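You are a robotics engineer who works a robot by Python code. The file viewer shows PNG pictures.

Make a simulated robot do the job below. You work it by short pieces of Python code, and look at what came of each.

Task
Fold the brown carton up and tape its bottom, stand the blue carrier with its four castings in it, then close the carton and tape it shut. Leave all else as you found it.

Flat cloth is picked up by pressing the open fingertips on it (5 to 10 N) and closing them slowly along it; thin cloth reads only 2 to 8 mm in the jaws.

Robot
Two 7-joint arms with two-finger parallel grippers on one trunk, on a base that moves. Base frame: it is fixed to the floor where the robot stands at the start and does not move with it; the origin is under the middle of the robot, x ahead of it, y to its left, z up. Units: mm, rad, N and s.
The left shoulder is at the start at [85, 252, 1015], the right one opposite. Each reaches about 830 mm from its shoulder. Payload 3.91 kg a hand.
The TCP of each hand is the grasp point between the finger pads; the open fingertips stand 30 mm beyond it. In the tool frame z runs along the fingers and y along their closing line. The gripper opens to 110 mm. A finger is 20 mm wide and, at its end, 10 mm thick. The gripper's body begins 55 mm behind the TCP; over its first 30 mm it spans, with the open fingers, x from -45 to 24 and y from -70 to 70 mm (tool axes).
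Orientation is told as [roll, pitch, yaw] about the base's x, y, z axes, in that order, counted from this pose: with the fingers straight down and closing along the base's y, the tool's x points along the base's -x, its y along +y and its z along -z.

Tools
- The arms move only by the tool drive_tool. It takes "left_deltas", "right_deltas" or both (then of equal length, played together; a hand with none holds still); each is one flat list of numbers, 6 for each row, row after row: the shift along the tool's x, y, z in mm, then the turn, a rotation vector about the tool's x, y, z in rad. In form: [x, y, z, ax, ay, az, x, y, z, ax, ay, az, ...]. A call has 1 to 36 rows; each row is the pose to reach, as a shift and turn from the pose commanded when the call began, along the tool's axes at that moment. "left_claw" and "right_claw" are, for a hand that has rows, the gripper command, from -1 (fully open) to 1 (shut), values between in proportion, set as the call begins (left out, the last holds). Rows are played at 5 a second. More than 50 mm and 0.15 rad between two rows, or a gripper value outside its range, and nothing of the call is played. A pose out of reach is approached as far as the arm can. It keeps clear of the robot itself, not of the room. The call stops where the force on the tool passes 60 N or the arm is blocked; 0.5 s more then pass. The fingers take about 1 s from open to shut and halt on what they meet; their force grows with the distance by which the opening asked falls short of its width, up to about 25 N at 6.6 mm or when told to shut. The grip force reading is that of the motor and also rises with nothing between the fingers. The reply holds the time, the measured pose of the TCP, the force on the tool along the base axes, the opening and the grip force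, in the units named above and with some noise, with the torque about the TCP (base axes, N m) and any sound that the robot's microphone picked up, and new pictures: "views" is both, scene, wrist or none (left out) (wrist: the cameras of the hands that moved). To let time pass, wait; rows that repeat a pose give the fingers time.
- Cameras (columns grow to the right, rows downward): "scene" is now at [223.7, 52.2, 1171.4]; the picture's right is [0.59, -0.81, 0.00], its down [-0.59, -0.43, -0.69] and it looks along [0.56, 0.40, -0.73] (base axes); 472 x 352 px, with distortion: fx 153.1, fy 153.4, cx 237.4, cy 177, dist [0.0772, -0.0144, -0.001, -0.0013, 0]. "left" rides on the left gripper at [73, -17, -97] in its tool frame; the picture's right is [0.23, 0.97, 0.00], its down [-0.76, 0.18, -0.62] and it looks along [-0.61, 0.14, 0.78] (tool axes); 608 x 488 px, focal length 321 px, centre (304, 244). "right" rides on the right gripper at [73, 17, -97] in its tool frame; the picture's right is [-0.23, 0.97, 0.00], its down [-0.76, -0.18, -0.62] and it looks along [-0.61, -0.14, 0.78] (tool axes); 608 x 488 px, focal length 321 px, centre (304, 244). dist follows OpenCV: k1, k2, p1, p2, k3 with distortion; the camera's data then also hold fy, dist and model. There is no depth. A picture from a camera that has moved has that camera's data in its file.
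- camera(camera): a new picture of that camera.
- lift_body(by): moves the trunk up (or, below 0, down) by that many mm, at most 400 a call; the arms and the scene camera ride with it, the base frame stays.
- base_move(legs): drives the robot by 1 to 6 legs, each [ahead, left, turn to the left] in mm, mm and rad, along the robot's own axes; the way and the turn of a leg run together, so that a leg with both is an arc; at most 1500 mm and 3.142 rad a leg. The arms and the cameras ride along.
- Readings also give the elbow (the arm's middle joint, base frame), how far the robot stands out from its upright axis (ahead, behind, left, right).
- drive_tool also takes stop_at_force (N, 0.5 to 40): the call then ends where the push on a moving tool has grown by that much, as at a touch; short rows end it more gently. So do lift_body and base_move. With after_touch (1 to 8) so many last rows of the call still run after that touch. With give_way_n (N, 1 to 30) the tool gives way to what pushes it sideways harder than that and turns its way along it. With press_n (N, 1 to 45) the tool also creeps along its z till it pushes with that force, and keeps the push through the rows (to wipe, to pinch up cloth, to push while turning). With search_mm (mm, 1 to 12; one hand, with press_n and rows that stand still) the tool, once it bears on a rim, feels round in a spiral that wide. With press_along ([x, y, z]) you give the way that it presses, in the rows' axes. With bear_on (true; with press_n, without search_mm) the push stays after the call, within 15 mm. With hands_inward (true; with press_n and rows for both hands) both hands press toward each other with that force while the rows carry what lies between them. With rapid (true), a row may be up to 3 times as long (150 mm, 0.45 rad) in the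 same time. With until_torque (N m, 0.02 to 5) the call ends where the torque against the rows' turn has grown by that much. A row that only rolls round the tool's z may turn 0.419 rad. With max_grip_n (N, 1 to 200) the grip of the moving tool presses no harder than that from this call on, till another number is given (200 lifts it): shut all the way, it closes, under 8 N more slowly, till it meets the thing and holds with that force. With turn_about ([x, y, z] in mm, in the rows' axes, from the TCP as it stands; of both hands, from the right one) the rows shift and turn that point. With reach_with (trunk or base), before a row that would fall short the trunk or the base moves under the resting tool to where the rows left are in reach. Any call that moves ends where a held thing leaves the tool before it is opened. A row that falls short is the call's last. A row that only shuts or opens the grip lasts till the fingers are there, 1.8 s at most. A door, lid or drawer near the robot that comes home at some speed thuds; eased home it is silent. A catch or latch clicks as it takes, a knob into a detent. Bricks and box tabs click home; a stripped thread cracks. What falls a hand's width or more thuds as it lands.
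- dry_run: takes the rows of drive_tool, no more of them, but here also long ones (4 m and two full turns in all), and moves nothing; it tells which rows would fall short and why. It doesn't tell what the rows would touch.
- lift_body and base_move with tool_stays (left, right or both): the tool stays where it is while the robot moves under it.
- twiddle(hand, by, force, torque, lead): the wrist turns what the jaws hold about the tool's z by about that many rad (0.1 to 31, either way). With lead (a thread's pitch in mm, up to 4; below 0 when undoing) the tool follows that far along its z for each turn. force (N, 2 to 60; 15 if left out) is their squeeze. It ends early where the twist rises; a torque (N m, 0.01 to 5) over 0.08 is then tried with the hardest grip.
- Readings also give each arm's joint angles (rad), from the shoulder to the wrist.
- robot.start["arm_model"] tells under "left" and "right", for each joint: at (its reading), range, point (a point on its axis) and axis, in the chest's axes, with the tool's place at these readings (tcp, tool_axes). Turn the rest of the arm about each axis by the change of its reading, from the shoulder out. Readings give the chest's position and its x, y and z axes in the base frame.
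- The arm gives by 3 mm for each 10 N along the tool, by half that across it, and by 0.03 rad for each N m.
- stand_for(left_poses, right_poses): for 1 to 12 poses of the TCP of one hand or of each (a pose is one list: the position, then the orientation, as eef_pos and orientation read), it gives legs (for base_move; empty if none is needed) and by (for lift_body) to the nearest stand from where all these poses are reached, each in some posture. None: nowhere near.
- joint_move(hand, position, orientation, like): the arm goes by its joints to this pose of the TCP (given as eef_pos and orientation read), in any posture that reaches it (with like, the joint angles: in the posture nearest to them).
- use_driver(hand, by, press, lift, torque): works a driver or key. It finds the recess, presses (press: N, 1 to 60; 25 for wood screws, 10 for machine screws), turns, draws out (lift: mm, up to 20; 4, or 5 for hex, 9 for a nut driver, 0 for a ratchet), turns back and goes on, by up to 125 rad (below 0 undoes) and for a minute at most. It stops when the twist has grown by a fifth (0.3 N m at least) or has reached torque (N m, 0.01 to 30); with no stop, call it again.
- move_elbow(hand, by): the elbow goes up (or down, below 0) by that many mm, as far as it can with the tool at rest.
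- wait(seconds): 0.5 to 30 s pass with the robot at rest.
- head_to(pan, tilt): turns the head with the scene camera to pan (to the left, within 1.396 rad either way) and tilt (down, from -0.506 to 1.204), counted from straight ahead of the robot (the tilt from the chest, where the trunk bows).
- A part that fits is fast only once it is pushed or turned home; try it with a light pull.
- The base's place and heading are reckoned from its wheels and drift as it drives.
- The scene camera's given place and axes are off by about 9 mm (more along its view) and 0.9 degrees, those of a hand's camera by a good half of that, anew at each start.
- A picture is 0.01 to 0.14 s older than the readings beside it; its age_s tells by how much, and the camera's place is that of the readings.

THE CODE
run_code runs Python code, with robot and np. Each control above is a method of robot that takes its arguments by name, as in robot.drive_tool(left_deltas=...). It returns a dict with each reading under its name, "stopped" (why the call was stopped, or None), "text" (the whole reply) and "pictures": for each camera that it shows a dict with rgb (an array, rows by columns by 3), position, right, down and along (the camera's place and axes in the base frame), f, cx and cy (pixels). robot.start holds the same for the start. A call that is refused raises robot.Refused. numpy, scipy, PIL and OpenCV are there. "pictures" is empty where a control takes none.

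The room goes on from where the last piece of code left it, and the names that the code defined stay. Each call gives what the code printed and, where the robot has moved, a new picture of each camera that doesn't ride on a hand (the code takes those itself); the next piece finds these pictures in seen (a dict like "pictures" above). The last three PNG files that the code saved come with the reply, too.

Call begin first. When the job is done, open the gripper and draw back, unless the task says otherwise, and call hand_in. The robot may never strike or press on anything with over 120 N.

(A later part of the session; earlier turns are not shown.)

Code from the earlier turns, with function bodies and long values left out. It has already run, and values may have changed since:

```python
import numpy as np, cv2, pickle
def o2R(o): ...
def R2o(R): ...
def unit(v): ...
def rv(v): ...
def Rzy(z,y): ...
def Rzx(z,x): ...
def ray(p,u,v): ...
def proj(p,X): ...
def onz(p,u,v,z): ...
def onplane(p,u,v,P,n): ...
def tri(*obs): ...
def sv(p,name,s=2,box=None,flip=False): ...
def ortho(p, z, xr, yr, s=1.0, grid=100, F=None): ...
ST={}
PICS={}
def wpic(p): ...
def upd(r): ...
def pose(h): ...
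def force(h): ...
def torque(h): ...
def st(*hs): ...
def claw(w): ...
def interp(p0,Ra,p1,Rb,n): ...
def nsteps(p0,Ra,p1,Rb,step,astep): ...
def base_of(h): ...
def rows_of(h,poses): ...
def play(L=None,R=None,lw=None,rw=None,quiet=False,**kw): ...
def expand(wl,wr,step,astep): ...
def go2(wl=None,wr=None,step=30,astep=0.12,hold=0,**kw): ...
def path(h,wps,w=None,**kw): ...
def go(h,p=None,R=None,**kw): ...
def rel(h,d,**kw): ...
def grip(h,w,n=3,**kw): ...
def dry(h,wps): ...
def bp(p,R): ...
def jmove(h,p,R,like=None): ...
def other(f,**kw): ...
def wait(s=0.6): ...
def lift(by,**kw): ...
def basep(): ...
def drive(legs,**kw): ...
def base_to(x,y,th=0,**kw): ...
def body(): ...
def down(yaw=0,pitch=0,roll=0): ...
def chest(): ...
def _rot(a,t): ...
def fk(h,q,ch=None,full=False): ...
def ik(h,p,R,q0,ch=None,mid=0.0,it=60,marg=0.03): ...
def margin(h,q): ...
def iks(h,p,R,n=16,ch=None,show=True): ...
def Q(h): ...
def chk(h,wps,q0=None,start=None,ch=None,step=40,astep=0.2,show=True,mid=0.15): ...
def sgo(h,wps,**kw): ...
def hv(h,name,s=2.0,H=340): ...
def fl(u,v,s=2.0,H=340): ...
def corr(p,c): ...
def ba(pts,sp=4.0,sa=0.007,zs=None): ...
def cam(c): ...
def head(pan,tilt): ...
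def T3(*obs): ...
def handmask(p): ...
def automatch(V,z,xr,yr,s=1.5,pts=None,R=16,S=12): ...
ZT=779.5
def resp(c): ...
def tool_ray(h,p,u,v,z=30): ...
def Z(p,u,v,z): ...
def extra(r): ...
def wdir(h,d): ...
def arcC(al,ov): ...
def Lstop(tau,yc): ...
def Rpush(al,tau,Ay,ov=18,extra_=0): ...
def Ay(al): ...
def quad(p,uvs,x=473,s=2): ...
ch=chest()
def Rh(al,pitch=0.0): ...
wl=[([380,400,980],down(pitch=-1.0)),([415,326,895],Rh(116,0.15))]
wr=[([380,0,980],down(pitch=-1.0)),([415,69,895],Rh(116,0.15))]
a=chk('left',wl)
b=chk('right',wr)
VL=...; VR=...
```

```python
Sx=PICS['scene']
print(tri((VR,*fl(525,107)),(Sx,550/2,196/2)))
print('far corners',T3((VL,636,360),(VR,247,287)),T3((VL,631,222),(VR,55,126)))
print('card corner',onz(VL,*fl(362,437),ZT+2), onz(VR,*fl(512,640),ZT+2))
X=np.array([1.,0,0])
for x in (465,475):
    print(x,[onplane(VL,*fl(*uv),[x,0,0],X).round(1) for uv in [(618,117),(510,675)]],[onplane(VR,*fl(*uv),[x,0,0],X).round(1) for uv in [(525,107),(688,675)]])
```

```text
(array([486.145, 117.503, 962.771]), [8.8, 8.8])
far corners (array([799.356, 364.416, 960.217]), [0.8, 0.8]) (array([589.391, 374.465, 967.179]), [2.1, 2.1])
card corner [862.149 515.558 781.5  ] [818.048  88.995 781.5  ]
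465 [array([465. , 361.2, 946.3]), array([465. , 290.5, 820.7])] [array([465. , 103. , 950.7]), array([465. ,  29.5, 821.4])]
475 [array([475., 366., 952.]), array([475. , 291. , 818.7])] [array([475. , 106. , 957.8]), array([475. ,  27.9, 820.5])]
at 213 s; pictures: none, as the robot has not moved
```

```python
Rg=Rh(119,0.12)
go2([([430,326,884],Rg),([516,322,873],Rg)],[([430,61,884],Rg),([516,57.5,873],Rg)],step=12,stop_at_force=5); st()
go2([(None,None)]*3,[(None,None)]*3,lw=20,rw=20)
VL=hv('left','a.png',1.5); VR=hv('right','b.png',1.5)
```

```text
L p [513.2 323.3 875.4] z [ 0.99 -0.06 -0.1 ] y [ 0.    0.88 -0.48] F [-0.9 -0.3 -0.2] T [-0.01  0.    0.02] w 59.9 g 0.2 q [ 1.62  0.56 -1.41  1.79 -0.35 -1.13  2.06] el [190. 611. 915.]
R p [517.2  56.9 874.7] z [ 0.99 -0.05 -0.11] y [-0.01  0.87 -0.49] F [ 0.   0.1 -0.1] T [-0.02  0.02  0.  ] w 60.0 g 0.0 q [ 2.11  0.52 -2.04  1.79 -0.14 -1.34  1.52] el [ 226. -188. 1038.]
at 219 s; pictures: scene, a.png, b.png
```

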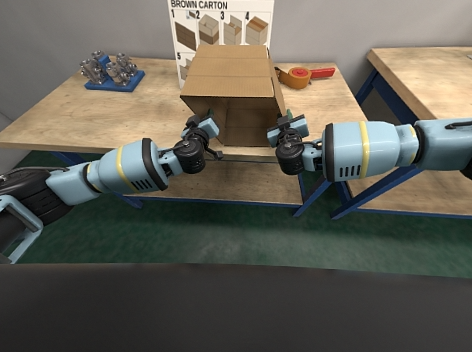

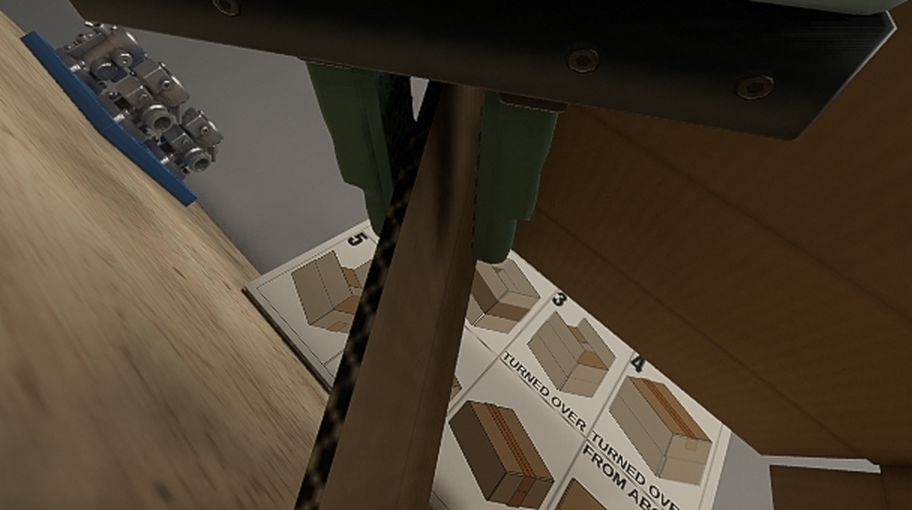

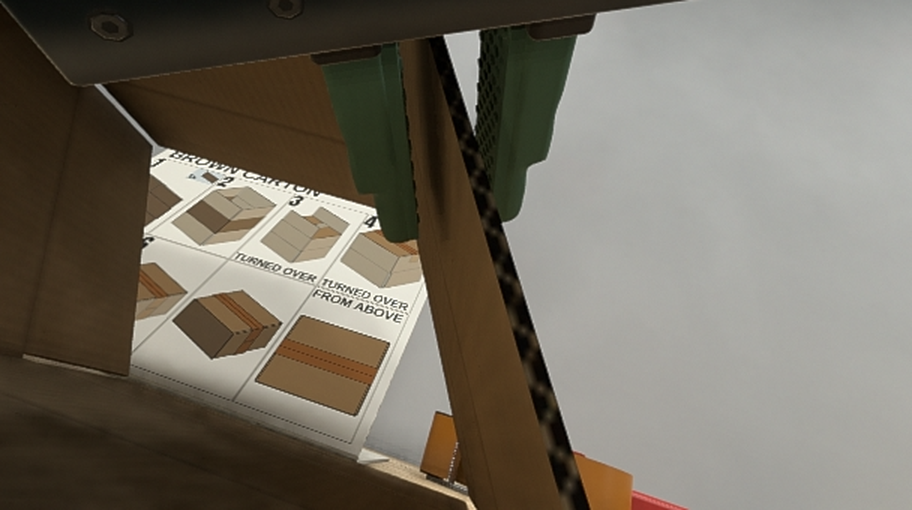

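```python
go2([(None,None)]*4,[(None,None)]*4,lw=0,rw=0); st()
def both(al,dz=6,dx=0):
    z=ZT+107*np.sin(np.radians(al))+dz; R=Rh(al,0.12)
    return ([516+dx,321.5,z],R),([516+dx,58,z],R)
for al in (119,105,90,77,65):
    l,r_=both(al); go2([l],[r_],step=6,astep=0.05,hold=1,quiet=True)
    print(al,force('left').round(1),torque('left').round(2),force('right').round(1),torque('right').round(2),ST['left_width'],ST['right_width'])
sv(cam('scene'),'a.png',3,box=(120,20,360,200))
```

```text
L p [513.2 323.1 875.5] z [ 0.99 -0.06 -0.1 ] y [ 0.01  0.87 -0.49] F [-0.2 -1.2 -0.1] T [-0.02 -0.01 -0.04] w 2.8 g 25.3 q [ 1.62  0.56 -1.41  1.79 -0.35 -1.13  2.06] el [190. 611. 915.]
R p [517.2  57.2 874.6] z [ 0.99 -0.06 -0.11] y [-0.    0.87 -0.49] F [-0.3  0.2 -0.2] T [0.02 0.05 0.  ] w 3.0 g 25.0 q [ 2.11  0.51 -2.04  1.79 -0.13 -1.35  1.51] el [ 232. -187. 1036.]
119 [-1.  -0.1 -1.8] [0.03 0.08 0.02] [ 0.6 -1.2 -1.6] [ 0.06  0.15 -0.23] 2.8 3.0
105 [ 0.2  0.9 -0.7] [0.04 0.1  0.04] [-0.2 -1.   0.1] [ 0.05  0.14 -0.05] 2.8 3.0
90 [0.5 3.5 0. ] [-0.01  0.08  0.21] [-0.  -2.5 -0.2] [-0.08  0.14 -0.17] 2.8 3.0
77 [-1.   1.6 -0.3] [-0.04 -0.03  0.1 ] [-0.  -1.9 -1.6] [-0.06  0.24 -0.15] 2.8 3.0
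65 [0.  0.  0.4] [-0.11  0.01  0.03] [-0.5  0.2 -1.8] [-0.09  0.19 -0.04] 2.8 3.0
at 227 s; pictures: scene, a.png
```

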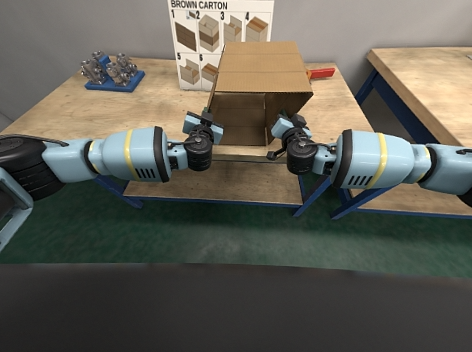

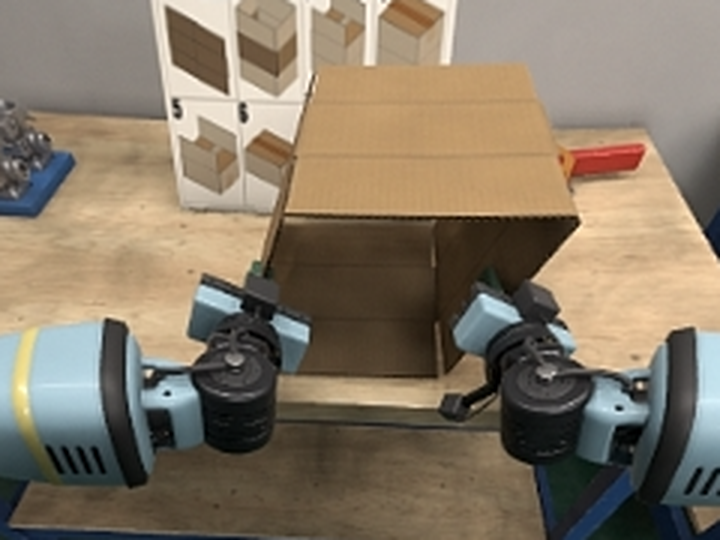

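```python
l,r_=both(90,dz=12); go2([l],[r_],step=6,astep=0.06,hold=1); wait(1.0); st()
def bothp(x,z,ph,yl=321.5,yr=58):
    R=rv([0,np.radians(ph),0])@Rh(90,0.12)
    return ([x,yl,z],R),([x,yr,z],R)
l,r_=bothp(480,990,10); go2([l],[r_],step=12,astep=0.06); st()
lift(130); body(); st()
wl,wr=zip(*[bothp(450,1125,45),bothp(450,1125,90)])
chk('left',wl);chk('right',wr)
sv(cam('scene'),'a.png',2)
```

```text
L p [516.  322.3 897.8] z [ 0.99 -0.   -0.11] y [0. 1. 0.] F [-0.1  0.5 -1.1] T [-0.05 -0.27  0.01] w 2.8 g 25.0 q [ 1.77  0.55 -1.53  1.81 -0.25 -1.25  1.61] el [207. 606. 953.]
R p [516.3  58.2 899.6] z [ 0.99 -0.   -0.12] y [0.01 1.   0.  ] F [-0.4 -0.7 -0.8] T [-0.02  0.49  0.01] w 3.0 g 24.3 q [ 2.04  0.6  -1.87  1.84 -0.16 -1.27  1.87] el [ 219. -213. 1022.]
L p [481.2 320.1 992. ] z [ 0.96  0.   -0.29] y [-0.  1.  0.] F [-0.3  0.6 -0.4] T [-0.05 -0.51  0.07] w 2.8 g 24.7 q [ 1.96  0.58 -1.4   2.    0.21 -1.44  1.4 ] el [ 216.  615. 1012.]
R p [478.5  57.1 990.3] z [ 0.96  0.   -0.29] y [-0.  1. -0.] F [-0.4  0.5 -0.8] T [-0.03  0.69 -0.04] w 3.0 g 25.3 q [ 2.28  0.68 -1.78  2.05  0.3  -1.33  1.66] el [ 206. -235. 1093.]
base [-147.065  206.316    0.004] chest [-122.  203. 1201.] ax [ 0.92  0.2  -0.35] travel [-452.0, 63.0] out [662.0, 280.0, 400.0, 462.0] t 235.1
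L p [ 479.9  319.7 1118.6] z [ 0.96  0.   -0.3 ] y [-0.  1.  0.] F [-0.4  1.5 -1. ] T [-0.01 -0.41  0.09] w 2.8 g 25.3 q [ 1.22  0.29 -0.74  1.89 -0.07 -1.4   0.79] el [ 158.  531. 1001.]
R p [ 481.4   58.8 1118.9] z [ 0.96 -0.01 -0.29] y [ 0.01  1.   -0.  ] F [ 0.9 -1.7 -1.4] T [ 0.03  0.61 -0.11] w 3.0 g 25.3 q [ 1.33  0.49 -0.89  1.92  0.05 -1.37  0.97] el [ 162. -185. 1040.]
  chk l [ 450.  322. 1125.] err 0.0 m 0.13 [ 1.52  0.29 -0.77  1.72  0.57 -1.87  0.82] el [ 204.  531. 1088.]
  chk l [ 450.  322. 1125.] err 0.0 m 0.08 [ 2.02  0.19 -1.32  0.89  1.56 -1.93  0.72] el [ 226.  490. 1235.]
  chk r [ 450.   58. 1125.] err 0.0 m 0.25 [ 1.64  0.47 -0.94  1.76  0.77 -1.76  0.94] el [ 199. -176. 1125.]
  chk r [ 450.   58. 1125.] err 0.0 m 0.1 [ 2.05  0.27 -1.39  0.95  1.63 -1.9   0.71] el [ 223. -109. 1241.]
at 235 s; pictures: scene, a.png
```

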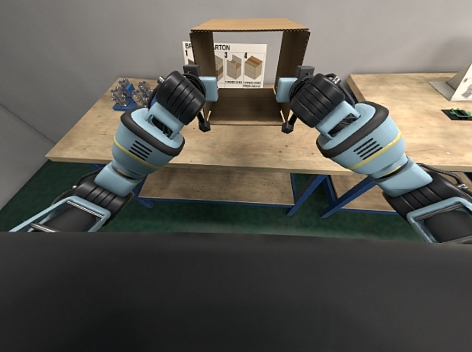

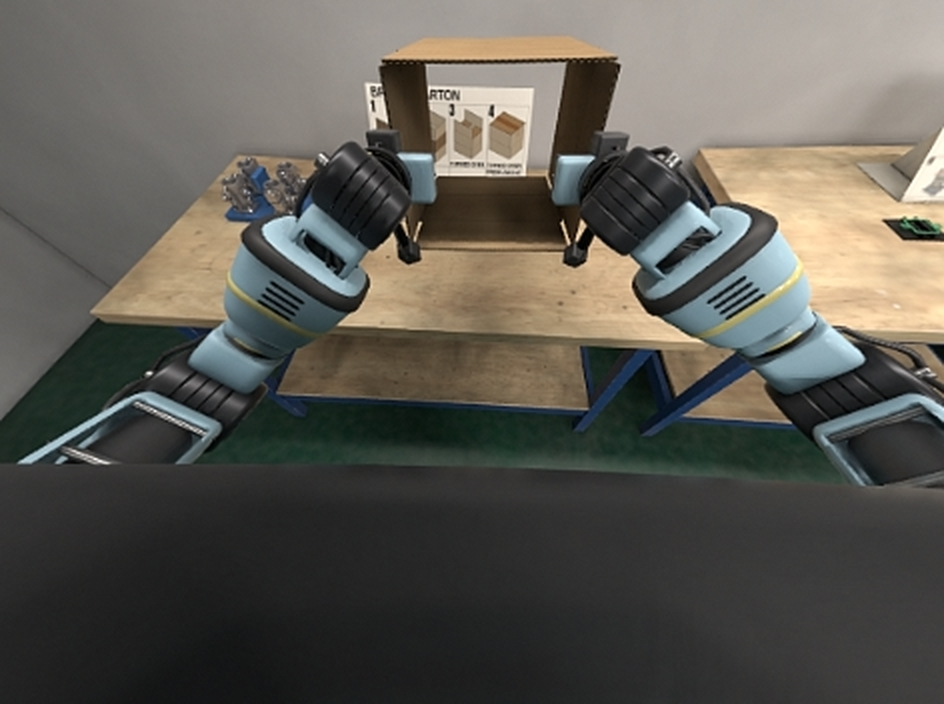

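```python
wl,wr=zip(*[bothp(450,1125,45),bothp(430,1115,90)])
go2(list(wl),list(wr),step=15,astep=0.08); st()
drive([[185,0,0]]); body(); st()
sv(head(0,0.8),'a.png',2)
```

```text
L p [ 430.3  321.3 1118.3] z [-0.12 -0.   -0.99] y [-0.  1. -0.] F [ 0.1 -1.6 -0.5] T [-0.04 -0.32  0.08] w 2.8 g 24.2 q [ 1.91  0.23 -1.13  1.06  1.43 -2.02  0.82] el [ 224.  503. 1201.]
R p [ 428.2   57.4 1115.4] z [-0.11  0.01 -0.99] y [-0.01  1.    0.01] F [-0.2  1.3 -1. ] T [0.09 0.28 0.01] w 3.0 g 25.0 q [ 1.97  0.34 -1.28  1.14  1.57 -1.94  0.81] el [ 220. -132. 1218.]
base [ 36.565 200.368  -0.002] chest [  67.  203. 1200.] ax [ 0.92  0.19 -0.35] travel [-451.0, 63.0] out [665.0, 280.0, 380.0, 413.0] t 241.4
L p [ 618.1  318.9 1115.3] z [-0.13  0.   -0.99] y [0.01 1.   0.  ] F [ 0.9 -3.  -0.5] T [-0.17 -0.04  0.15] w 2.8 g 24.5 q [ 1.92  0.22 -1.14  1.05  1.43 -2.03  0.82] el [ 411.  502. 1201.]
R p [ 616.3   55.3 1112.4] z [-0.12  0.01 -0.99] y [0.   1.   0.01] F [ 0.3  2.2 -0.8] T [ 0.12  0.15 -0.08] w 3.0 g 24.8 q [ 1.98  0.34 -1.28  1.13  1.57 -1.94  0.81] el [ 404. -135. 1220.]
at 243 s; pictures: scene, a.png
```

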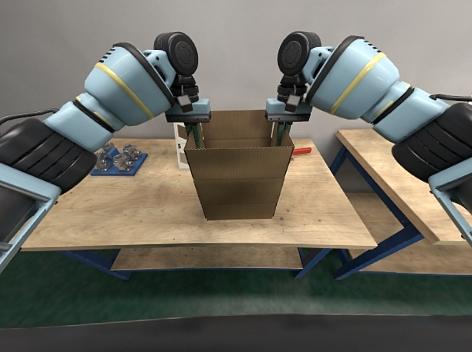

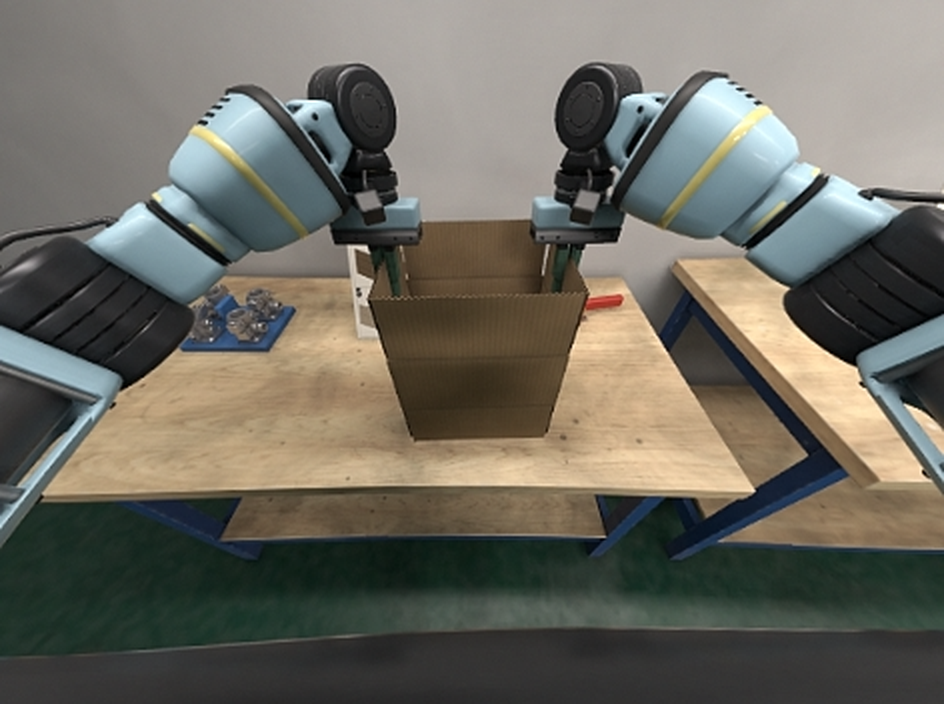

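```python
Rd=bothp(0,0,90)[0][1]
go2([([615,318,1085],Rd)],[([615,57,1085],Rd)],step=8); st()
go2([([615,318,1062],Rd)],[([615,57,1062],Rd)],step=2,stop_at_force=3); wait(0.6); st()
```

```text
L p [ 615.5  318.8 1087.5] z [-0.13  0.01 -0.99] y [0.   1.   0.01] F [-0.7  2.  -0.2] T [ 0.17 -0.27  0.  ] w 2.8 g 25.1 q [ 1.93  0.26 -1.28  1.08  1.52 -1.92  0.83] el [ 413.  513. 1202.]
R p [ 614.4   57.  1084.4] z [-0.11 -0.   -0.99] y [ 0.  1. -0.] F [ 0.8 -2.1 -0.9] T [-0.2   0.29 -0.05] w 3.0 g 25.0 q [ 2.    0.35 -1.44  1.14  1.65 -1.83  0.81] el [ 404. -134. 1220.]
  off left 14.3 0.017
  off right 15.4 0.01
  >> stopped in row 6 (left hand): the force on the tool changed by as much as was asked; the commanded pose now lies on the row's line, as far along as the tool got 
L p [ 615.2  317.9 1076.3] z [-0.13  0.02 -0.99] y [0.   1.   0.01] F [-0.1  2.6  0.3] T [ 0.15 -0.26  0.03] w 2.8 g 25.0 q [ 2.    0.28 -1.44  1.09  1.64 -1.83  0.84] el [ 408.  520. 1217.]
R p [ 614.7   57.3 1077.6] z [-0.11 -0.01 -0.99] y [ 0.    1.   -0.01] F [-0.1 -2.2 -0.3] T [-0.12  0.19  0.02] w 3.0 g 24.6 q [ 2.    0.36 -1.44  1.15  1.64 -1.82  0.82] el [ 401. -136. 1216.]
at 246 s; pictures: scene
```

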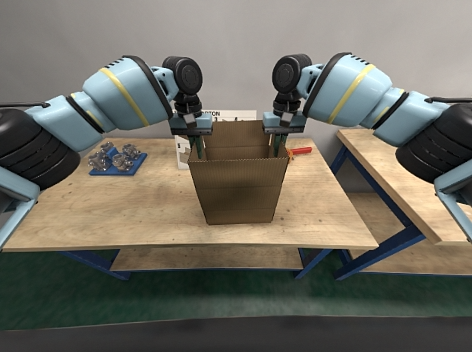

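```python
go2([(pose('left')[0]+[0,0.5,-1.5],None)],[(pose('right')[0]+[0,-0.5,-2.5],None)],hold=3); st()
go2([(None,None)]*3,[(None,None)]*3,lw=50,rw=50)
go2([([615,318,1160],down(pitch=-0.1))],[([615,57,1160],down(pitch=-0.1))],step=15); st()
VL=hv('left','a.png',1.5); VR=hv('right','b.png',1.5)
```

```text
L p [ 614.7  317.9 1076.2] z [-0.12  0.01 -0.99] y [0.   1.   0.01] F [1.1 1.1 2.6] T [ 0.11 -0.35  0.  ] w 2.8 g 24.7 q [ 2.    0.28 -1.44  1.1   1.64 -1.82  0.84] el [ 411.  520. 1215.]
R p [ 615.7   55.5 1075.5] z [-0.11 -0.01 -0.99] y [ 0.    1.   -0.01] F [-0.5 -3.   0.8] T [-0.17  0.22  0.  ] w 3.0 g 25.0 q [ 2.    0.36 -1.44  1.15  1.64 -1.82  0.82] el [ 404. -137. 1212.]
L p [ 613.6  319.4 1160.5] z [ 0.11 -0.01 -0.99] y [-0.    1.   -0.01] F [ 0.1  0.5 -0.2] T [ 0.02  0.04 -0.03] w 49.7 g 0.1 q [ 2.12  0.35 -1.36  1.26  1.57 -1.81  0.93] el [ 401.  545. 1255.]
R p [ 615.    56.5 1157.6] z [ 0.09  0.   -1.  ] y [0. 1. 0.] F [0.4 0.4 0.3] T [ 0.03 -0.01 -0.01] w 50.0 g 0.1 q [ 2.11  0.41 -1.36  1.29  1.58 -1.82  0.88] el [ 396. -156. 1251.]
at 251 s; pictures: scene, a.png, b.png
```

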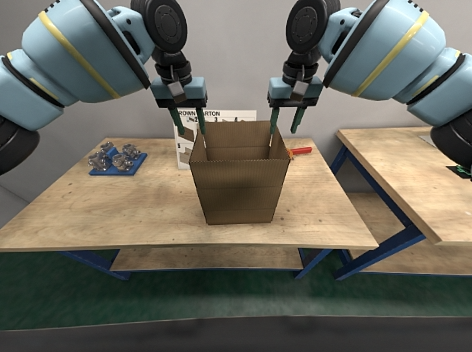

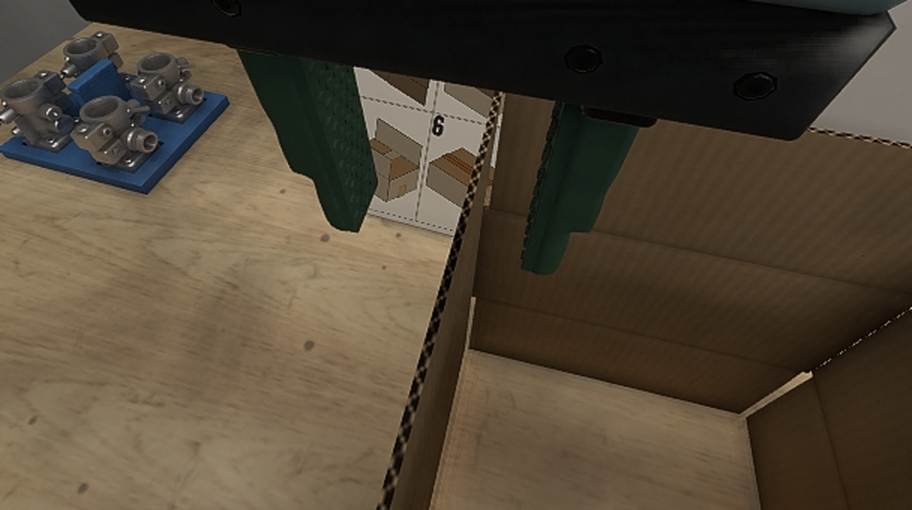

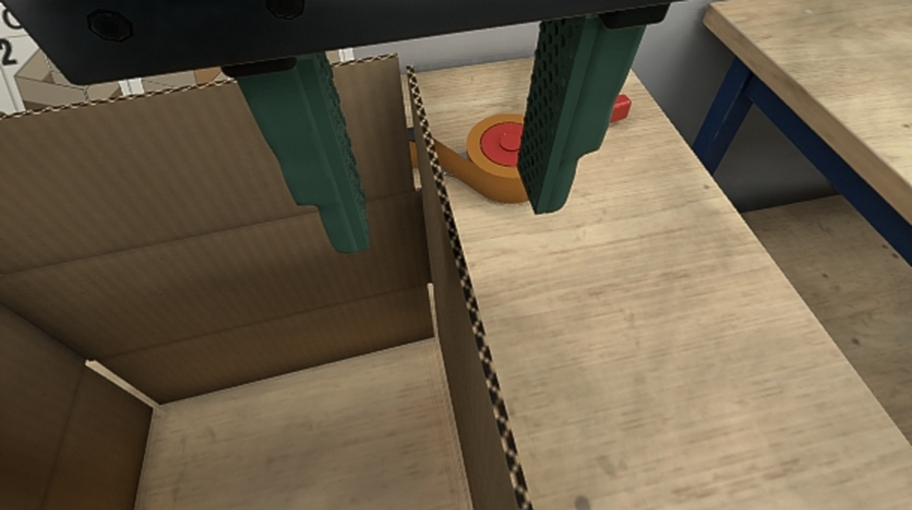

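```python
def Z(p,u,v,z,s=2.0): return onz(p,*fl(u,v,s),z).round(1)
def T3(*obs,s=2.0): 
    X,e=tri(*[(p,*fl(u,v,s)) for p,u,v in obs]); return X.round(1),e
print([Z(VL,*uv,ZT,1.5) for uv in [(470,349),(745,414),(430,505),(760,505)]])
print([Z(VR,*uv,ZT,1.5) for uv in [(158,406),(434,337),(135,505),(470,505)]])
print(T3((VL,470,349),(VR,158,406),s=1.5),T3((VL,745,414),(VR,434,337),s=1.5),T3((VL,472,298),(VR,88,362),s=1.5),T3((VL,808,373),(VR,431,286),s=1.5))
print([Z(VL,*uv,1107,1.5) for uv in [(498,95),(385,505),(815,130),(910,145)]])
print([Z(VR,*uv,1107,1.5) for uv in [(411,67),(523,505),(397,57),(2,116)]])
```

```text
[array([718.3, 312.4, 779.5]), array([720.8,  55.4, 779.5]), array([589.9, 318.3, 779.5]), array([651.6,  55.9, 779.5])]
[array([715.8, 311.3, 779.5]), array([720.3,  58. , 779.5]), array([643.1, 314.9, 779.5]), array([584.1,  55.3, 779.5])]
(array([717.7, 312.4, 777.8]), [1.2, 1.2]) (array([718.4,  58.2, 784.7]), [0.2, 0.2]) (array([719.9, 316.9, 881. ]), [0.4, 0.4]) (array([721.5,  54.9, 881.8]), [0.8, 0.8])
[array([ 714.2,  316.2, 1107. ]), array([ 547.9,  317.5, 1107. ]), array([ 728.7,  167.8, 1107. ]), array([ 729.5,  127. , 1107. ])]
[array([ 718.,   52., 1107.]), array([ 543. ,   52.7, 1107. ]), array([ 727.7,   57.5, 1107. ]), array([ 727.5,  234.8, 1107. ])]
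at 251 s; pictures: none, as the robot has not moved
```

```python
lib7=r'''
def flap_pose(hinge,inw,phi,r,tau,lean=0.0,gap=0.0):
    # hinge: point; inw: horizontal unit vector into the box; phi deg from upright; tool x outward, closing along hinge
    inw=unit(inw); up=np.array([0,0,1.]); f=np.radians(phi); t=np.radians(tau)
    d=up*np.cos(f)+inw*np.sin(f); nrm=-inw*np.cos(f)+up*np.sin(f)
    z=-up*np.cos(t)+inw*np.sin(t); R=Rzx(z,-inw)
    if lean: R=rv(R[:,0]*lean)@R
    c=np.array(hinge,float)+d*r+nrm*(2+gap+10*abs(R[:,0]@nrm))
    return c-R[:,2]*30,R
'''
open('lib7.py','w').write(lib7); exec(lib7)
HL=[615,317,1001.5]; HR=[615,53.5,1001.5]
def fl2(phi,r,tau=20,gap=0): return flap_pose(HL,[0,-1,0],phi,r,tau,gap=gap),flap_pose(HR,[0,1,0],phi,r,tau,gap=gap)
s0=fl2(0,75,gap=20)
pre=[((s0[0][0]+[0,0,70],s0[0][1]),(s0[1][0]+[0,0,70],s0[1][1])),s0]
seq=[fl2(p,r) for p,r in [(0,75),(15,74),(30,72),(45,68),(60,63),(75,58),(90,55),(105,55),(120,55)]]
wl,wr=map(list,zip(*(pre+seq)))
chk('left',wl);chk('right',wr)
```

```text
chk l [ 615.  359. 1175.] err 0.0 m 0.27 [ 2.14  0.53 -1.4   1.24  1.91 -1.64 -0.79] el [ 379.  597. 1256.]
  chk l [ 615.  359. 1105.] err 0.0 m 0.43 [ 2.04  0.58 -1.45  1.34  1.86 -1.52 -0.79] el [ 377.  611. 1223.]
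  chk l [ 615.  339. 1105.] err 0.0 m 0.5 [ 2.04  0.54 -1.45  1.33  1.86 -1.51 -0.76] el [ 383.  599. 1224.]
  chk l [ 615.  318. 1104.] err 0.0 m 0.51 [ 2.04  0.5  -1.45  1.31  1.85 -1.49 -0.73] el [ 389.  585. 1225.]
  chk l [ 615.  299. 1096.] err 0.0 m 0.53 [ 2.03  0.46 -1.46  1.31  1.84 -1.47 -0.7 ] el [ 395.  573. 1222.]
  chk l [ 615.  284. 1082.] err 0.0 m 0.56 [ 2.01  0.43 -1.47  1.3   1.82 -1.45 -0.69] el [ 399.  564. 1215.]
  chk l [ 615.  275. 1064.] err 0.0 m 0.59 [ 1.98  0.41 -1.47  1.3   1.79 -1.42 -0.68] el [ 401.  559. 1206.]
  chk l [ 615.  272. 1047.] err 0.0 m 0.61 [ 1.95  0.41 -1.48  1.31  1.77 -1.4  -0.68] el [ 402.  558. 1196.]
  chk l [ 615.  272. 1035.] err 0.0 m 0.63 [ 1.93  0.41 -1.48  1.31  1.76 -1.38 -0.68] el [ 401.  559. 1189.]
  chk l [ 615.  272. 1023.] err 0.0 m 0.64 [ 1.9   0.41 -1.48  1.31  1.74 -1.37 -0.68] el [ 401.  559. 1182.]
  chk l [ 615.  275. 1011.] err 0.0 m 0.65 [ 1.88  0.42 -1.48  1.32  1.72 -1.35 -0.69] el [ 400.  561. 1174.]
  chk r [ 615.   12. 1175.] err 0.0 m 0.27 [ 2.15  0.59 -1.41  1.24  1.92 -1.66 -0.84] el [ 369. -211. 1255.]
  chk r [ 615.   12. 1105.] err 0.0 m 0.41 [ 2.04  0.64 -1.46  1.34  1.88 -1.53 -0.85] el [ 366. -225. 1223.]
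  chk r [ 615.   32. 1105.] err 0.0 m 0.49 [ 2.04  0.6  -1.46  1.33  1.87 -1.52 -0.81] el [ 372. -214. 1224.]
  chk r [ 615.   53. 1104.] err 0.0 m 0.5 [ 2.04  0.56 -1.46  1.33  1.87 -1.51 -0.78] el [ 379. -202. 1225.]
  chk r [ 615.   72. 1096.] err 0.0 m 0.52 [ 2.03  0.52 -1.46  1.33  1.85 -1.49 -0.75] el [ 384. -191. 1222.]
  chk r [ 615.   87. 1082.] err 0.0 m 0.55 [ 2.01  0.5  -1.47  1.33  1.83 -1.46 -0.73] el [ 389. -183. 1215.]
  chk r [ 615.   96. 1064.] err 0.0 m 0.58 [ 1.98  0.48 -1.48  1.33  1.81 -1.43 -0.72] el [ 391. -179. 1206.]
  chk r [ 615.   99. 1047.] err 0.0 m 0.6 [ 1.95  0.48 -1.48  1.34  1.79 -1.4  -0.72] el [ 392. -178. 1196.]
  chk r [ 615.   98. 1035.] err 0.0 m 0.62 [ 1.93  0.48 -1.48  1.34  1.77 -1.39 -0.73] el [ 392. -179. 1189.]
  chk r [ 615.   98. 1023.] err 0.0 m 0.63 [ 1.9   0.48 -1.48  1.34  1.75 -1.38 -0.73] el [ 392. -179. 1182.]
  chk r [ 615.   96. 1011.] err 0.0 m 0.65 [ 1.88  0.49 -1.48  1.35  1.74 -1.36 -0.74] el [ 391. -181. 1175.]
at 251 s; pictures: none, as the robot has not moved
```

```python
s0=fl2(0,62,gap=22)
go2([(s0[0][0]+[0,0,85],s0[0][1]),s0[0]],[(s0[1][0]+[0,0,85],s0[1][1]),s0[1]],lw=45,rw=45,step=20)
for grp in [(0,10,20,30),(40,50,60),(70,80,90)]:
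    wl,wr=map(list,zip(*[fl2(p,62) for p in grp]))
    r=go2(wl,wr,step=6,hold=2,stop_at_force=10)
    print(grp[-1],force('left').round(1),force('right').round(1))
    if r['stopped']: break
sv(cam('scene'),'a.png',3,box=(130,60,350,250)); VL=hv('left','b.png',1.5)
```

```text
30 [0.2 5.1 0. ] [ 0.5 -5.2  1.8]
60 [-0.3  4.4  2. ] [-0.6 -4.   2.4]
  off right 5.0 0.008
90 [-0.6  2.6  3.9] [ 2.  -3.8  4.9]
at 263 s; pictures: scene, a.png, b.png
```

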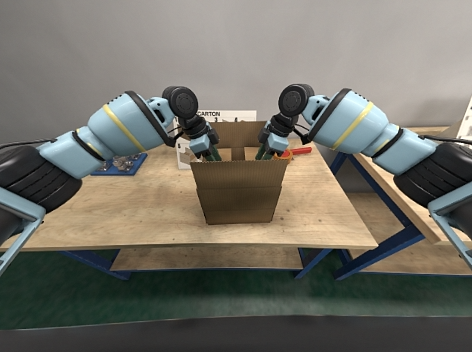

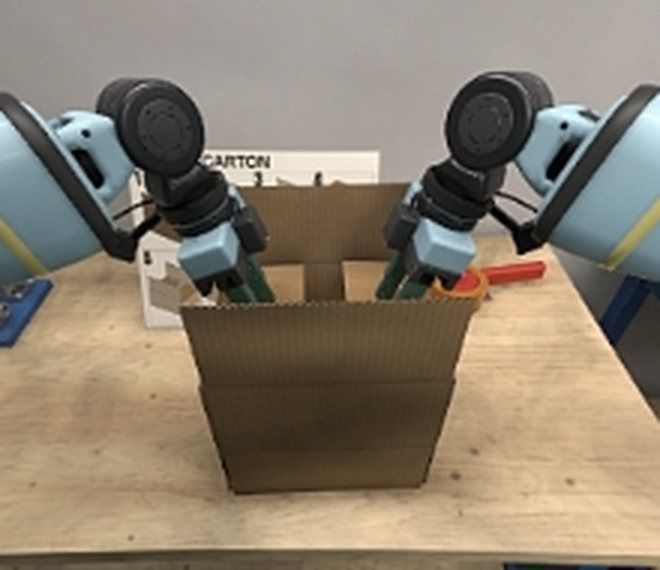

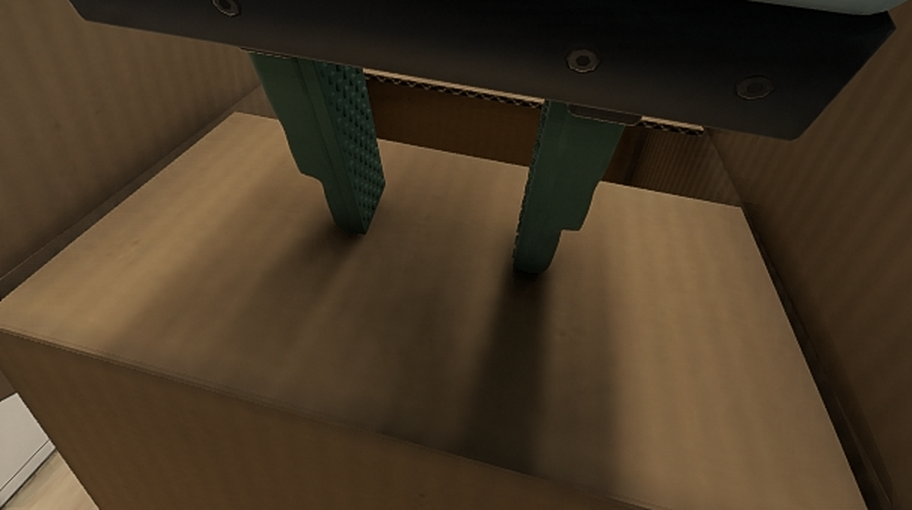

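```python
for grp in [(100,110),(122,)]:
    wl,wr=map(list,zip(*[fl2(p,62) for p in grp]))
    r=go2(wl,wr,step=6,hold=3,stop_at_force=10)
    print(grp[-1],force('left').round(1),force('right').round(1))
    if r['stopped']: break
wait(1.0); print(force('left').round(1),force('right').round(1))
wl,wr=map(list,zip(*[fl2(p,62) for p in (105,90,75,60)]))
wl.append((wl[-1][0]+[0,20,70],None)); wr.append((wr[-1][0]+[0,-20,70],None))
go2(wl,wr,step=10); wait(0.6)
sv(cam('scene'),'a.png',3,box=(130,60,350,250)); VL=hv('left','b.png',1.5); VR=hv('right','c.png',1.5)
```

```text
110 [2.  1.  4.7] [-1.9 -0.9  4.5]
  off left 4.3 0.009
122 [ 0.5 -2.   3.8] [0.2 1.5 3.3]
[ 0.3 -2.5  4.1] [0.7 1.4 3.8]
at 271 s; pictures: scene, a.png, b.png, c.png
```

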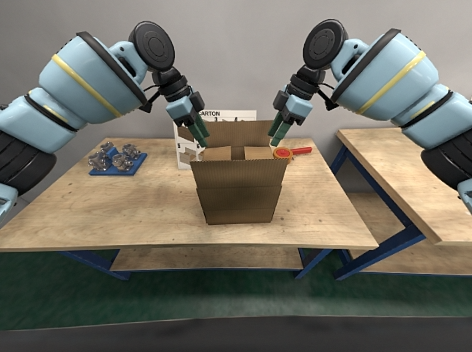

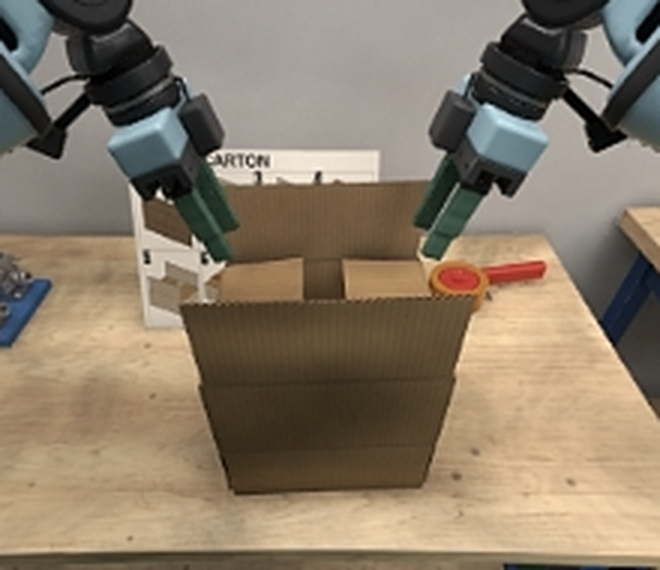

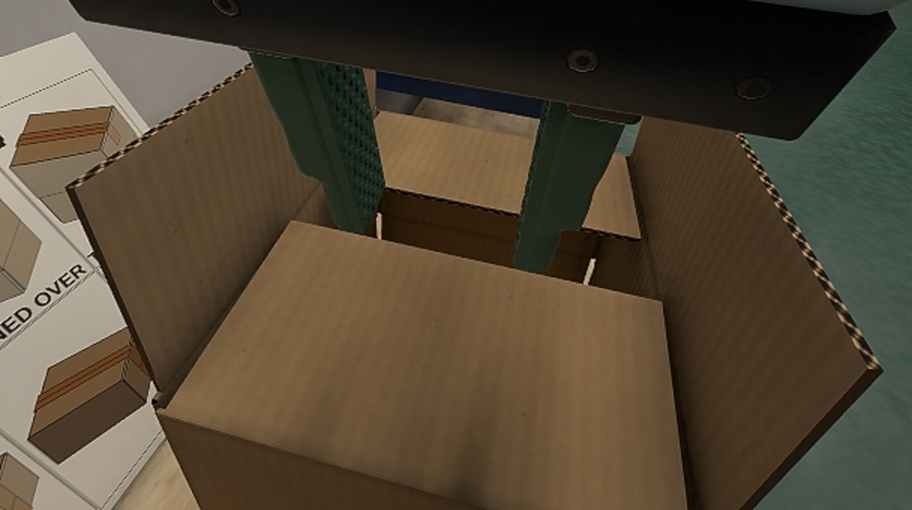

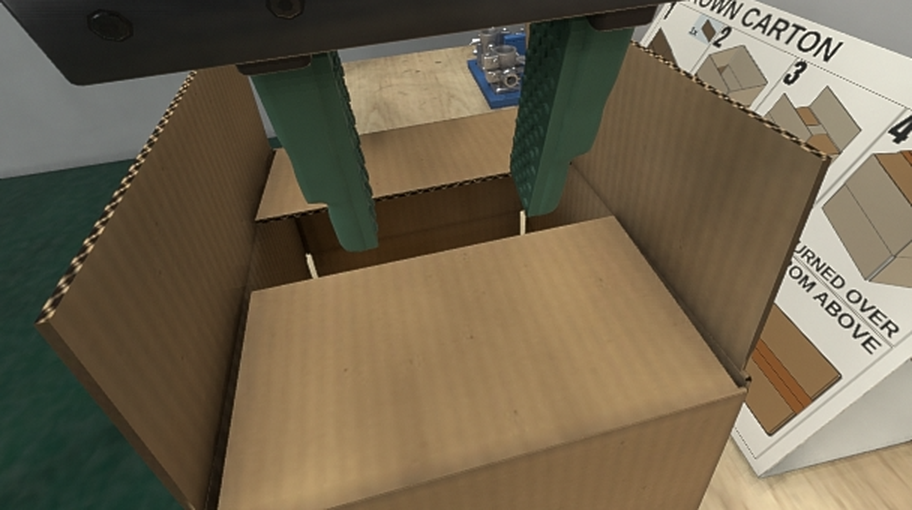

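```python
print('Lflap near tip',T3((VL,661,301),(VR,255,220),s=1.5),'Rflap near tip',T3((VL,641,238),(VR,253,292),s=1.5))
print('hinge corner R near',Z(VL,627,156,1001,1.5),'L far',Z(VL,158,408,1001,1.5),'R far',Z(VR,745,390,1001,1.5),'L near',Z(VR,274,150,1001,1.5))
print('long tops',Z(VL,68,188,1107,1.5),Z(VL,881,369,1107,1.5),Z(VR,830,158,1107,1.5),Z(VR,38,320,1107,1.5))
def gunR(t,th):
    t=unit(t); up=np.array([0,0,1.]); th=np.radians(th)
    hd=t*np.cos(th)+up*np.sin(th); a=-hd; b=-t*np.sin(th)+up*np.cos(th)
    return np.stack([a,b,np.cross(a,b)],1)
def gripT(gam,sgn=1,a=-205):
    g=np.radians(gam); return np.array([a,31,4.]),Rzy([np.sin(g),0,-np.cos(g)],[0,sgn,0])
def hand_from_gun(P,Rg,G): return P+Rg@G[0],Rg@G[1]
# pick-up
Rg0=np.stack([unit([-0.125,0.992,0]),unit([-0.992,-0.125,0]),[0,0,1]],1); P0=np.array([950.5,46.8,807.5])
for gam in (30,45,55):
  for sgn in (1,-1):
    p,R=hand_from_gun(P0,Rg0,gripT(gam,sgn)); print(gam,sgn,p.round(0),'x',R[:,0].round(2))
    iks('right',p,R,n=6,ch=(np.array([290,-150,1064.]),rv([0,0.57,0])))
```

```text
Lflap near tip (array([ 514.5,  211.9, 1015.1]), [0.6, 0.6]) Rflap near tip (array([ 518. ,  159.4, 1009.4]), [0.2, 0.2])
hinge corner R near [ 514.9   52.4 1001. ] L far [ 724.4  314.4 1001. ] R far [ 724.7   56.1 1001. ] L near [ 510.7  317.3 1001. ]
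long tops [ 731.5  306.1 1107. ] [ 504.5  307.4 1107. ] [ 733.7   66.8 1107. ] [ 507.3   66.3 1107. ]
30 1 [ 945. -160.  812.] x [ 0.11 -0.86 -0.5 ]
no ik
30 -1 [ 945. -160.  812.] x [-0.11  0.86  0.5 ]
no ik
45 1 [ 945. -160.  812.] x [ 0.09 -0.7  -0.71]
no ik
45 -1 [ 945. -160.  812.] x [-0.09  0.7   0.71]
no ik
55 1 [ 945. -160.  812.] x [ 0.07 -0.57 -0.82]
no ik
55 -1 [ 945. -160.  812.] x [-0.07  0.57  0.82]
no ik
at 271 s; pictures: none, as the robot has not moved
```

```python
lib8=r'''
def gunR(t,th):
    t=unit(t); up=np.array([0,0,1.]); th=np.radians(th)
    hd=t*np.cos(th)+up*np.sin(th); a=-hd; b=-t*np.sin(th)+up*np.cos(th)
    return np.stack([a,b,np.cross(a,b)],1)
def gripT(gam,sgn=1,a=-205):
    g=np.radians(gam); return np.array([a,31,4.]),Rzy([np.sin(g),0,-np.cos(g)],[0,sgn,0])
def hand_from_gun(P,Rg,G): return P+Rg@G[0],Rg@G[1]
def chest_at(x,y,yaw,z):
    cx=np.interp(z,[900,1027,1064,1139,1201,1260],[90,69,61,47,28,5]); pt=np.interp(z,[900,1027,1064,1139,1201,1260],[0.72,0.609,0.57,0.477,0.358,0.2])
    Rz=rv([0,0,yaw]); return np.array([x,y,0])+Rz@np.array([cx,0,z]),Rz@rv([0,pt,0])
def spheres(h,q,ch):
    p,R,pts,_=fk(h,q,ch,True); s,e,w=pts[1],pts[3],pts[5]; S=[]
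    for f in (0.3,0.6,1.0): S.append((*(s+(e-s)*f),68))
    for f,r in ((0.25,55),(0.5,62),(0.72,80),(1.0,58)): S.append((*(e+(w-e)*f),r))
    S.append((*(p-R[:,2]*125),48))
    for y in (-35,35): S.append((*(p+R@[-8,y,-75]),42))
    S.append((*(p+R@[75,17 if h=='right' else -17,-100]),22))
    return np.array(S)
def sdist(A,B): return float((np.linalg.norm(A[:,None,:3]-B[None,:,:3],axis=2)-A[:,None,3]-B[None,:,3]).min())
def gunsph(P,Rg): return np.array([(*(P+Rg@v),r) for v,r in (([0,0,0],28),([-50,25,0],32),([-106,58,0],60),([-190,31,0],25),([-240,31,0],22),([-280,31,0],22))])
def bodysph(ch): return np.array([(*(ch[0]+ch[1]@v),r) for v,r in (([20,-90,-20],125),([20,90,-20],125),([0,0,-200],140),([20,0,200],115))])
'''
open('lib8.py','w').write(lib8); exec(lib8)
def evalplan(psi,gam,sgn,dx,dy,cz,top=1005,show=False):
    t=np.array([-np.cos(np.radians(psi)),np.sin(np.radians(psi)),0]); lf=np.cross(t,[0,0,1.]); up=np.array([0,0,1.])
    C=np.array([600,0,top]); ch=chest_at(600-dx,dy,0,cz); G=gripT(gam,sgn)
    La=Rzy(-up*np.cos(0.5)-t*np.sin(0.5),lf); La=(C+t*85-La[:,2]*30,La)
    Lb=Rzx(-up*0.75-lf*0.66,lf); Lb=(C+lf*75-Lb[:,2]*30,Lb)
    K=[(-145,-52,100,La),(-145,12,100,La),(-40,12,90,La),(-40,12,90,Lb),(60,12,70,Lb),(145,12,48,Lb),(145,-55,48,Lb),(145,-55,70,Lb)]
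    qr=np.array([2.1,0.6,-1.4,1.3,1.8,-1.5,-0.8 if sgn>0 else 2.3]); ql=np.array([2.0,0.6,-1.3,1.4,1.6,-1.5,0.6]); E=0;M=9;D=999;DB=999
    for s,z,th,L in K:
        P=C+t*s+up*z; Rg=gunR(t,th); qr,e1=ik('right',*hand_from_gun(P,Rg,G),qr,ch,mid=0.3,it=28); ql,e2=ik('left',*L,ql,ch,mid=0.3,it=24)
        sr=np.vstack([spheres('right',qr,ch),gunsph(P,Rg)]); d=sdist(sr,spheres('left',ql,ch)); db=sdist(sr[5:],bodysph(ch))
        E=max(E,e1,e2); M=min(M,margin('right',qr),margin('left',ql)); D=min(D,d); DB=min(DB,db)
        if show: print(s,z,th,round(e1),round(e2),qr.round(2),ql.round(2),round(d),round(db))
        elif E>25: break
    return E,M,D,DB
import time,itertools
t0=time.time(); out=[]
for psi,gam,dx,dy in itertools.product((0,25,45),(30,50),(480,560,640),(-50,50,150)):
    r=evalplan(psi,gam,1,dx,dy,1220); out.append(((psi,gam,dx,dy),r))
print(time.time()-t0)
for k,r in out:
    if r[0]<15: print(k,np.round(r,2))
```

```text
3.659776449203491
at 271 s; pictures: none, as the robot has not moved
```

```python
for k,r in sorted(out,key=lambda x:x[1][0])[:6]: print(k,np.round(r,2))
evalplan(0,45,1,560,50,1220,show=True); print()
evalplan(30,45,1,520,50,1220,show=True); print()
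evalplan(30,30,1,520,50,1220,show=True)
```

```text
(45, 50, 480, -50) [ 38.66   0.03 242.77 293.85]
(45, 30, 480, -50) [ 52.15   0.03 -16.1  -37.05]
(45, 30, 480, 50) [ 56.51   0.03 236.78 287.04]
(45, 30, 480, 150) [ 99.91   0.03 207.43 298.12]
(45, 30, 560, -50) [101.51   0.03 242.77 316.8 ]
(45, 50, 480, 50) [114.1    0.03 242.77 310.27]
-145 -52 100 491 0 [ 1.67  0.58 -1.13  1.17  1.74 -1.1  -2.97] [ 1.94  0.1  -1.68  1.79  1.11 -1.53  1.72] 144 342
-145 12 100 553 0 [ 1.69  0.64 -1.13  1.18  1.74 -1.15 -2.97] [ 1.97  0.1  -1.71  1.79  1.13 -1.5   1.74] 159 349
-40 12 90 419 0 [ 1.72  0.81 -1.13  1.61  1.69 -1.1  -2.97] [ 1.99  0.1  -1.72  1.79  1.15 -1.48  1.74] 107 292
-40 12 90 427 0 [ 1.72  0.84 -1.13  1.63  1.68 -1.08 -2.97] [ 1.78  0.51 -1.55  1.4   2.01 -1.   -0.85] 54 291
60 12 70 0 0 [ 2.94  0.47 -2.51  1.98  0.06  0.41 -1.51] [ 1.72  0.51 -1.44  1.4   1.93 -1.05 -0.82] 44 159
145 12 48 79 0 [ 2.74  0.78 -2.01  2.48 -1.8   0.5   0.1 ] [ 1.67  0.5  -1.37  1.4   1.87 -1.1  -0.81] 99 71
145 -55 48 99 0 [ 2.41  0.77 -2.02  2.48 -2.26  0.53  0.27] [ 1.64  0.5  -1.32  1.4   1.83 -1.13 -0.8 ] 94 74
145 -55 70 0 0 [ 2.3   0.87 -1.79  2.35 -1.55  0.64 -0.15] [ 1.61  0.49 -1.28  1.4   1.81 -1.15 -0.79] 65 125

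-145 -52 100 312 0 [ 1.69  0.81 -1.2   1.35  1.66 -1.04 -2.97] [ 1.85  0.4  -1.59  2.08  1.07 -1.36  1.21] 243 339
-145 12 100 308 0 [ 1.79  0.81 -1.2   1.35  1.69 -1.09 -2.97] [ 1.86  0.4  -1.61  2.08  1.07 -1.35  1.21] 218 342
-40 12 90 117 0 [ 1.78  0.7  -1.04  1.69  1.49 -1.22 -2.97] [ 1.87  0.4  -1.62  2.08  1.08 -1.34  1.22] 121 265
-40 12 90 117 0 [ 1.78  0.7  -1.04  1.69  1.49 -1.22 -2.97] [ 1.72  0.24 -1.38  0.9   2.08 -1.51 -1.46] 54 265
60 12 70 0 0 [ 2.08  0.54 -1.32  2.18  1.21 -1.27 -2.6 ] [ 1.7   0.23 -1.34  0.9   2.04 -1.53 -1.45] 44 77
145 12 48 0 0 [ 2.45  0.02 -1.55  2.4   1.04 -1.58 -2.01] [ 1.69  0.23 -1.31  0.9   2.01 -1.54 -1.45] 98 -53
145 -55 48 0 0 [ 2.38 -0.07 -1.75  2.43  0.85 -1.6  -1.85] [ 1.69  0.23 -1.3   0.9   2.   -1.54 -1.45] 87 -37
145 -55 70 0 0 [ 2.24  0.37 -1.62  2.37  1.01 -1.21 -2.13] [ 1.68  0.23 -1.29  0.9   1.99 -1.55 -1.44] 65 29

-145 -52 100 229 0 [ 1.94  0.87 -1.6   1.5   1.65 -0.54 -2.97] [ 1.85  0.4  -1.59  2.08  1.07 -1.36  1.21] 234 316
-145 12 100 228 0 [ 1.9   0.85 -1.39  1.46  1.68 -0.71 -2.97] [ 1.86  0.4  -1.61  2.08  1.07 -1.35  1.21] 218 323
-40 12 90 79 0 [ 2.07  0.84 -1.53  1.8   1.61 -0.65 -2.97] [ 1.87  0.4  -1.62  2.08  1.08 -1.34  1.22] 121 252
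-40 12 90 79 0 [ 2.07  0.84 -1.53  1.8   1.61 -0.65 -2.97] [ 1.72  0.24 -1.38  0.9   2.08 -1.51 -1.46] 54 252
60 12 70 0 0 [ 2.2   0.68 -1.57  2.29  0.98 -0.87 -2.42] [ 1.7   0.23 -1.34  0.9   2.04 -1.53 -1.45] 44 99
145 12 48 17 0 [ 2.38  0.1  -1.63  2.48  0.71 -1.48 -1.99] [ 1.69  0.23 -1.31  0.9   2.01 -1.54 -1.45] 98 -22
145 -55 48 21 0 [ 2.25 -0.01 -1.84  2.48  0.47 -1.56 -1.89] [ 1.69  0.23 -1.3   0.9   2.   -1.54 -1.45] 87 -36
145 -55 70 0 0 [ 2.15  0.47 -1.69  2.48  0.62 -1.09 -2.01] [ 1.68  0.23 -1.29  0.9   1.99 -1.55 -1.44] 65 35
at 271 s; pictures: none, as the robot has not moved
```

```python
def evalplan(psi,gam,sgn,dx,dy,cz,top=1005,show=False,dx2=None,thend=48):
    t=np.array([-np.cos(np.radians(psi)),np.sin(np.radians(psi)),0]); lf=np.cross(t,[0,0,1.]); up=np.array([0,0,1.])
    C=np.array([600,0,top]); ch=chest_at(600-dx,dy,0,cz); G=gripT(gam,sgn)
    La=Rzy(-up*np.cos(0.5)-t*np.sin(0.5),lf); La=(C+t*85-La[:,2]*30,La)
    Lb=Rzx(-up*0.75-lf*0.66,lf); Lb=(C+t*40+lf*75-Lb[:,2]*30,Lb)
    K=[(-145,-52,95,La),(-145,12,95,La),(-40,12,85,La),(-40,12,85,Lb),(60,12,65,Lb),(145,12,thend,Lb),(145,-55,thend,Lb),(145,-55,70,Lb)]
    qr=np.array([2.0,0.6,-1.3,1.0,1.8,-1.1,-0.3]) if sgn<0 else np.array([2.0,0.6,-1.3,1.0,-1.4,1.1,-0.3]); ql=np.array([2.0,0.6,-1.3,1.4,1.6,-1.5,0.6]); E=0;M=9;D=999;DB=999
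    for i,(s,z,th,L) in enumerate(K):
        if i==3 and dx2: ch=chest_at(600-dx2,dy,0,cz)
        P=C+t*s+up*z; Rg=gunR(t,th); qr,e1=ik('right',*hand_from_gun(P,Rg,G),qr,ch,mid=0.3,it=32); ql,e2=ik('left',*L,ql,ch,mid=0.3,it=28)
        sr=np.vstack([spheres('right',qr,ch),gunsph(P,Rg)]); d=sdist(sr,spheres('left',ql,ch)); db=sdist(sr[5:],bodysph(ch))
        E=max(E,e1,e2); M=min(M,margin('right',qr),margin('left',ql)); D=min(D,d); DB=min(DB,db)
        if show: print(s,z,th,round(e1),round(e2),qr.round(2),ql.round(2),round(d),round(db))
        elif E>25: break
    return E,M,D,DB
out=[]
for psi,gam,dx,dy,cz in itertools.product((0,20,40),(30,45),(480,540,600,660),(-50,50,150),(1150,1240)):
    r=evalplan(psi,gam,-1,dx,dy,cz); out.append(((psi,gam,dx,dy,cz),r))
for k,r in out:
    if r[0]<15 and r[3]>-20: print(k,np.round(r,2))
```

```text
(40, 30, 540, -50, 1240) [  0.09   0.12 -10.12 -19.63]
(40, 30, 540, 50, 1240) [  0.14   0.21  30.37 -12.63]
(40, 45, 540, -50, 1240) [  0.74   0.03 -25.17  -7.76]
(40, 45, 540, 150, 1240) [ 14.28   0.04  13.26 -15.77]
at 271 s; pictures: none, as the robot has not moved
```

```python
out=[]
for psi,gam,dx,dx2,dy,cz in itertools.product((0,15,30),(40,),(440,490),(640,700),(-60,20,100),(1150,1240)):
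    r=evalplan(psi,gam,-1,dx,dy,cz,dx2=dx2); out.append(((psi,gam,dx,dx2,dy,cz),r))
for k,r in out:
    if r[0]<5 and r[3]>0: print(k,np.round(r,2))
```

```text
(15, 40, 440, 640, -60, 1240) [ 0.    0.04 46.36 65.55]
(15, 40, 440, 640, 20, 1240) [ 0.    0.15 46.36 62.28]
(15, 40, 490, 640, -60, 1240) [ 0.    0.19 46.36 65.52]
(15, 40, 490, 640, 20, 1240) [ 0.    0.15 46.36 62.28]
at 271 s; pictures: none, as the robot has not moved
```

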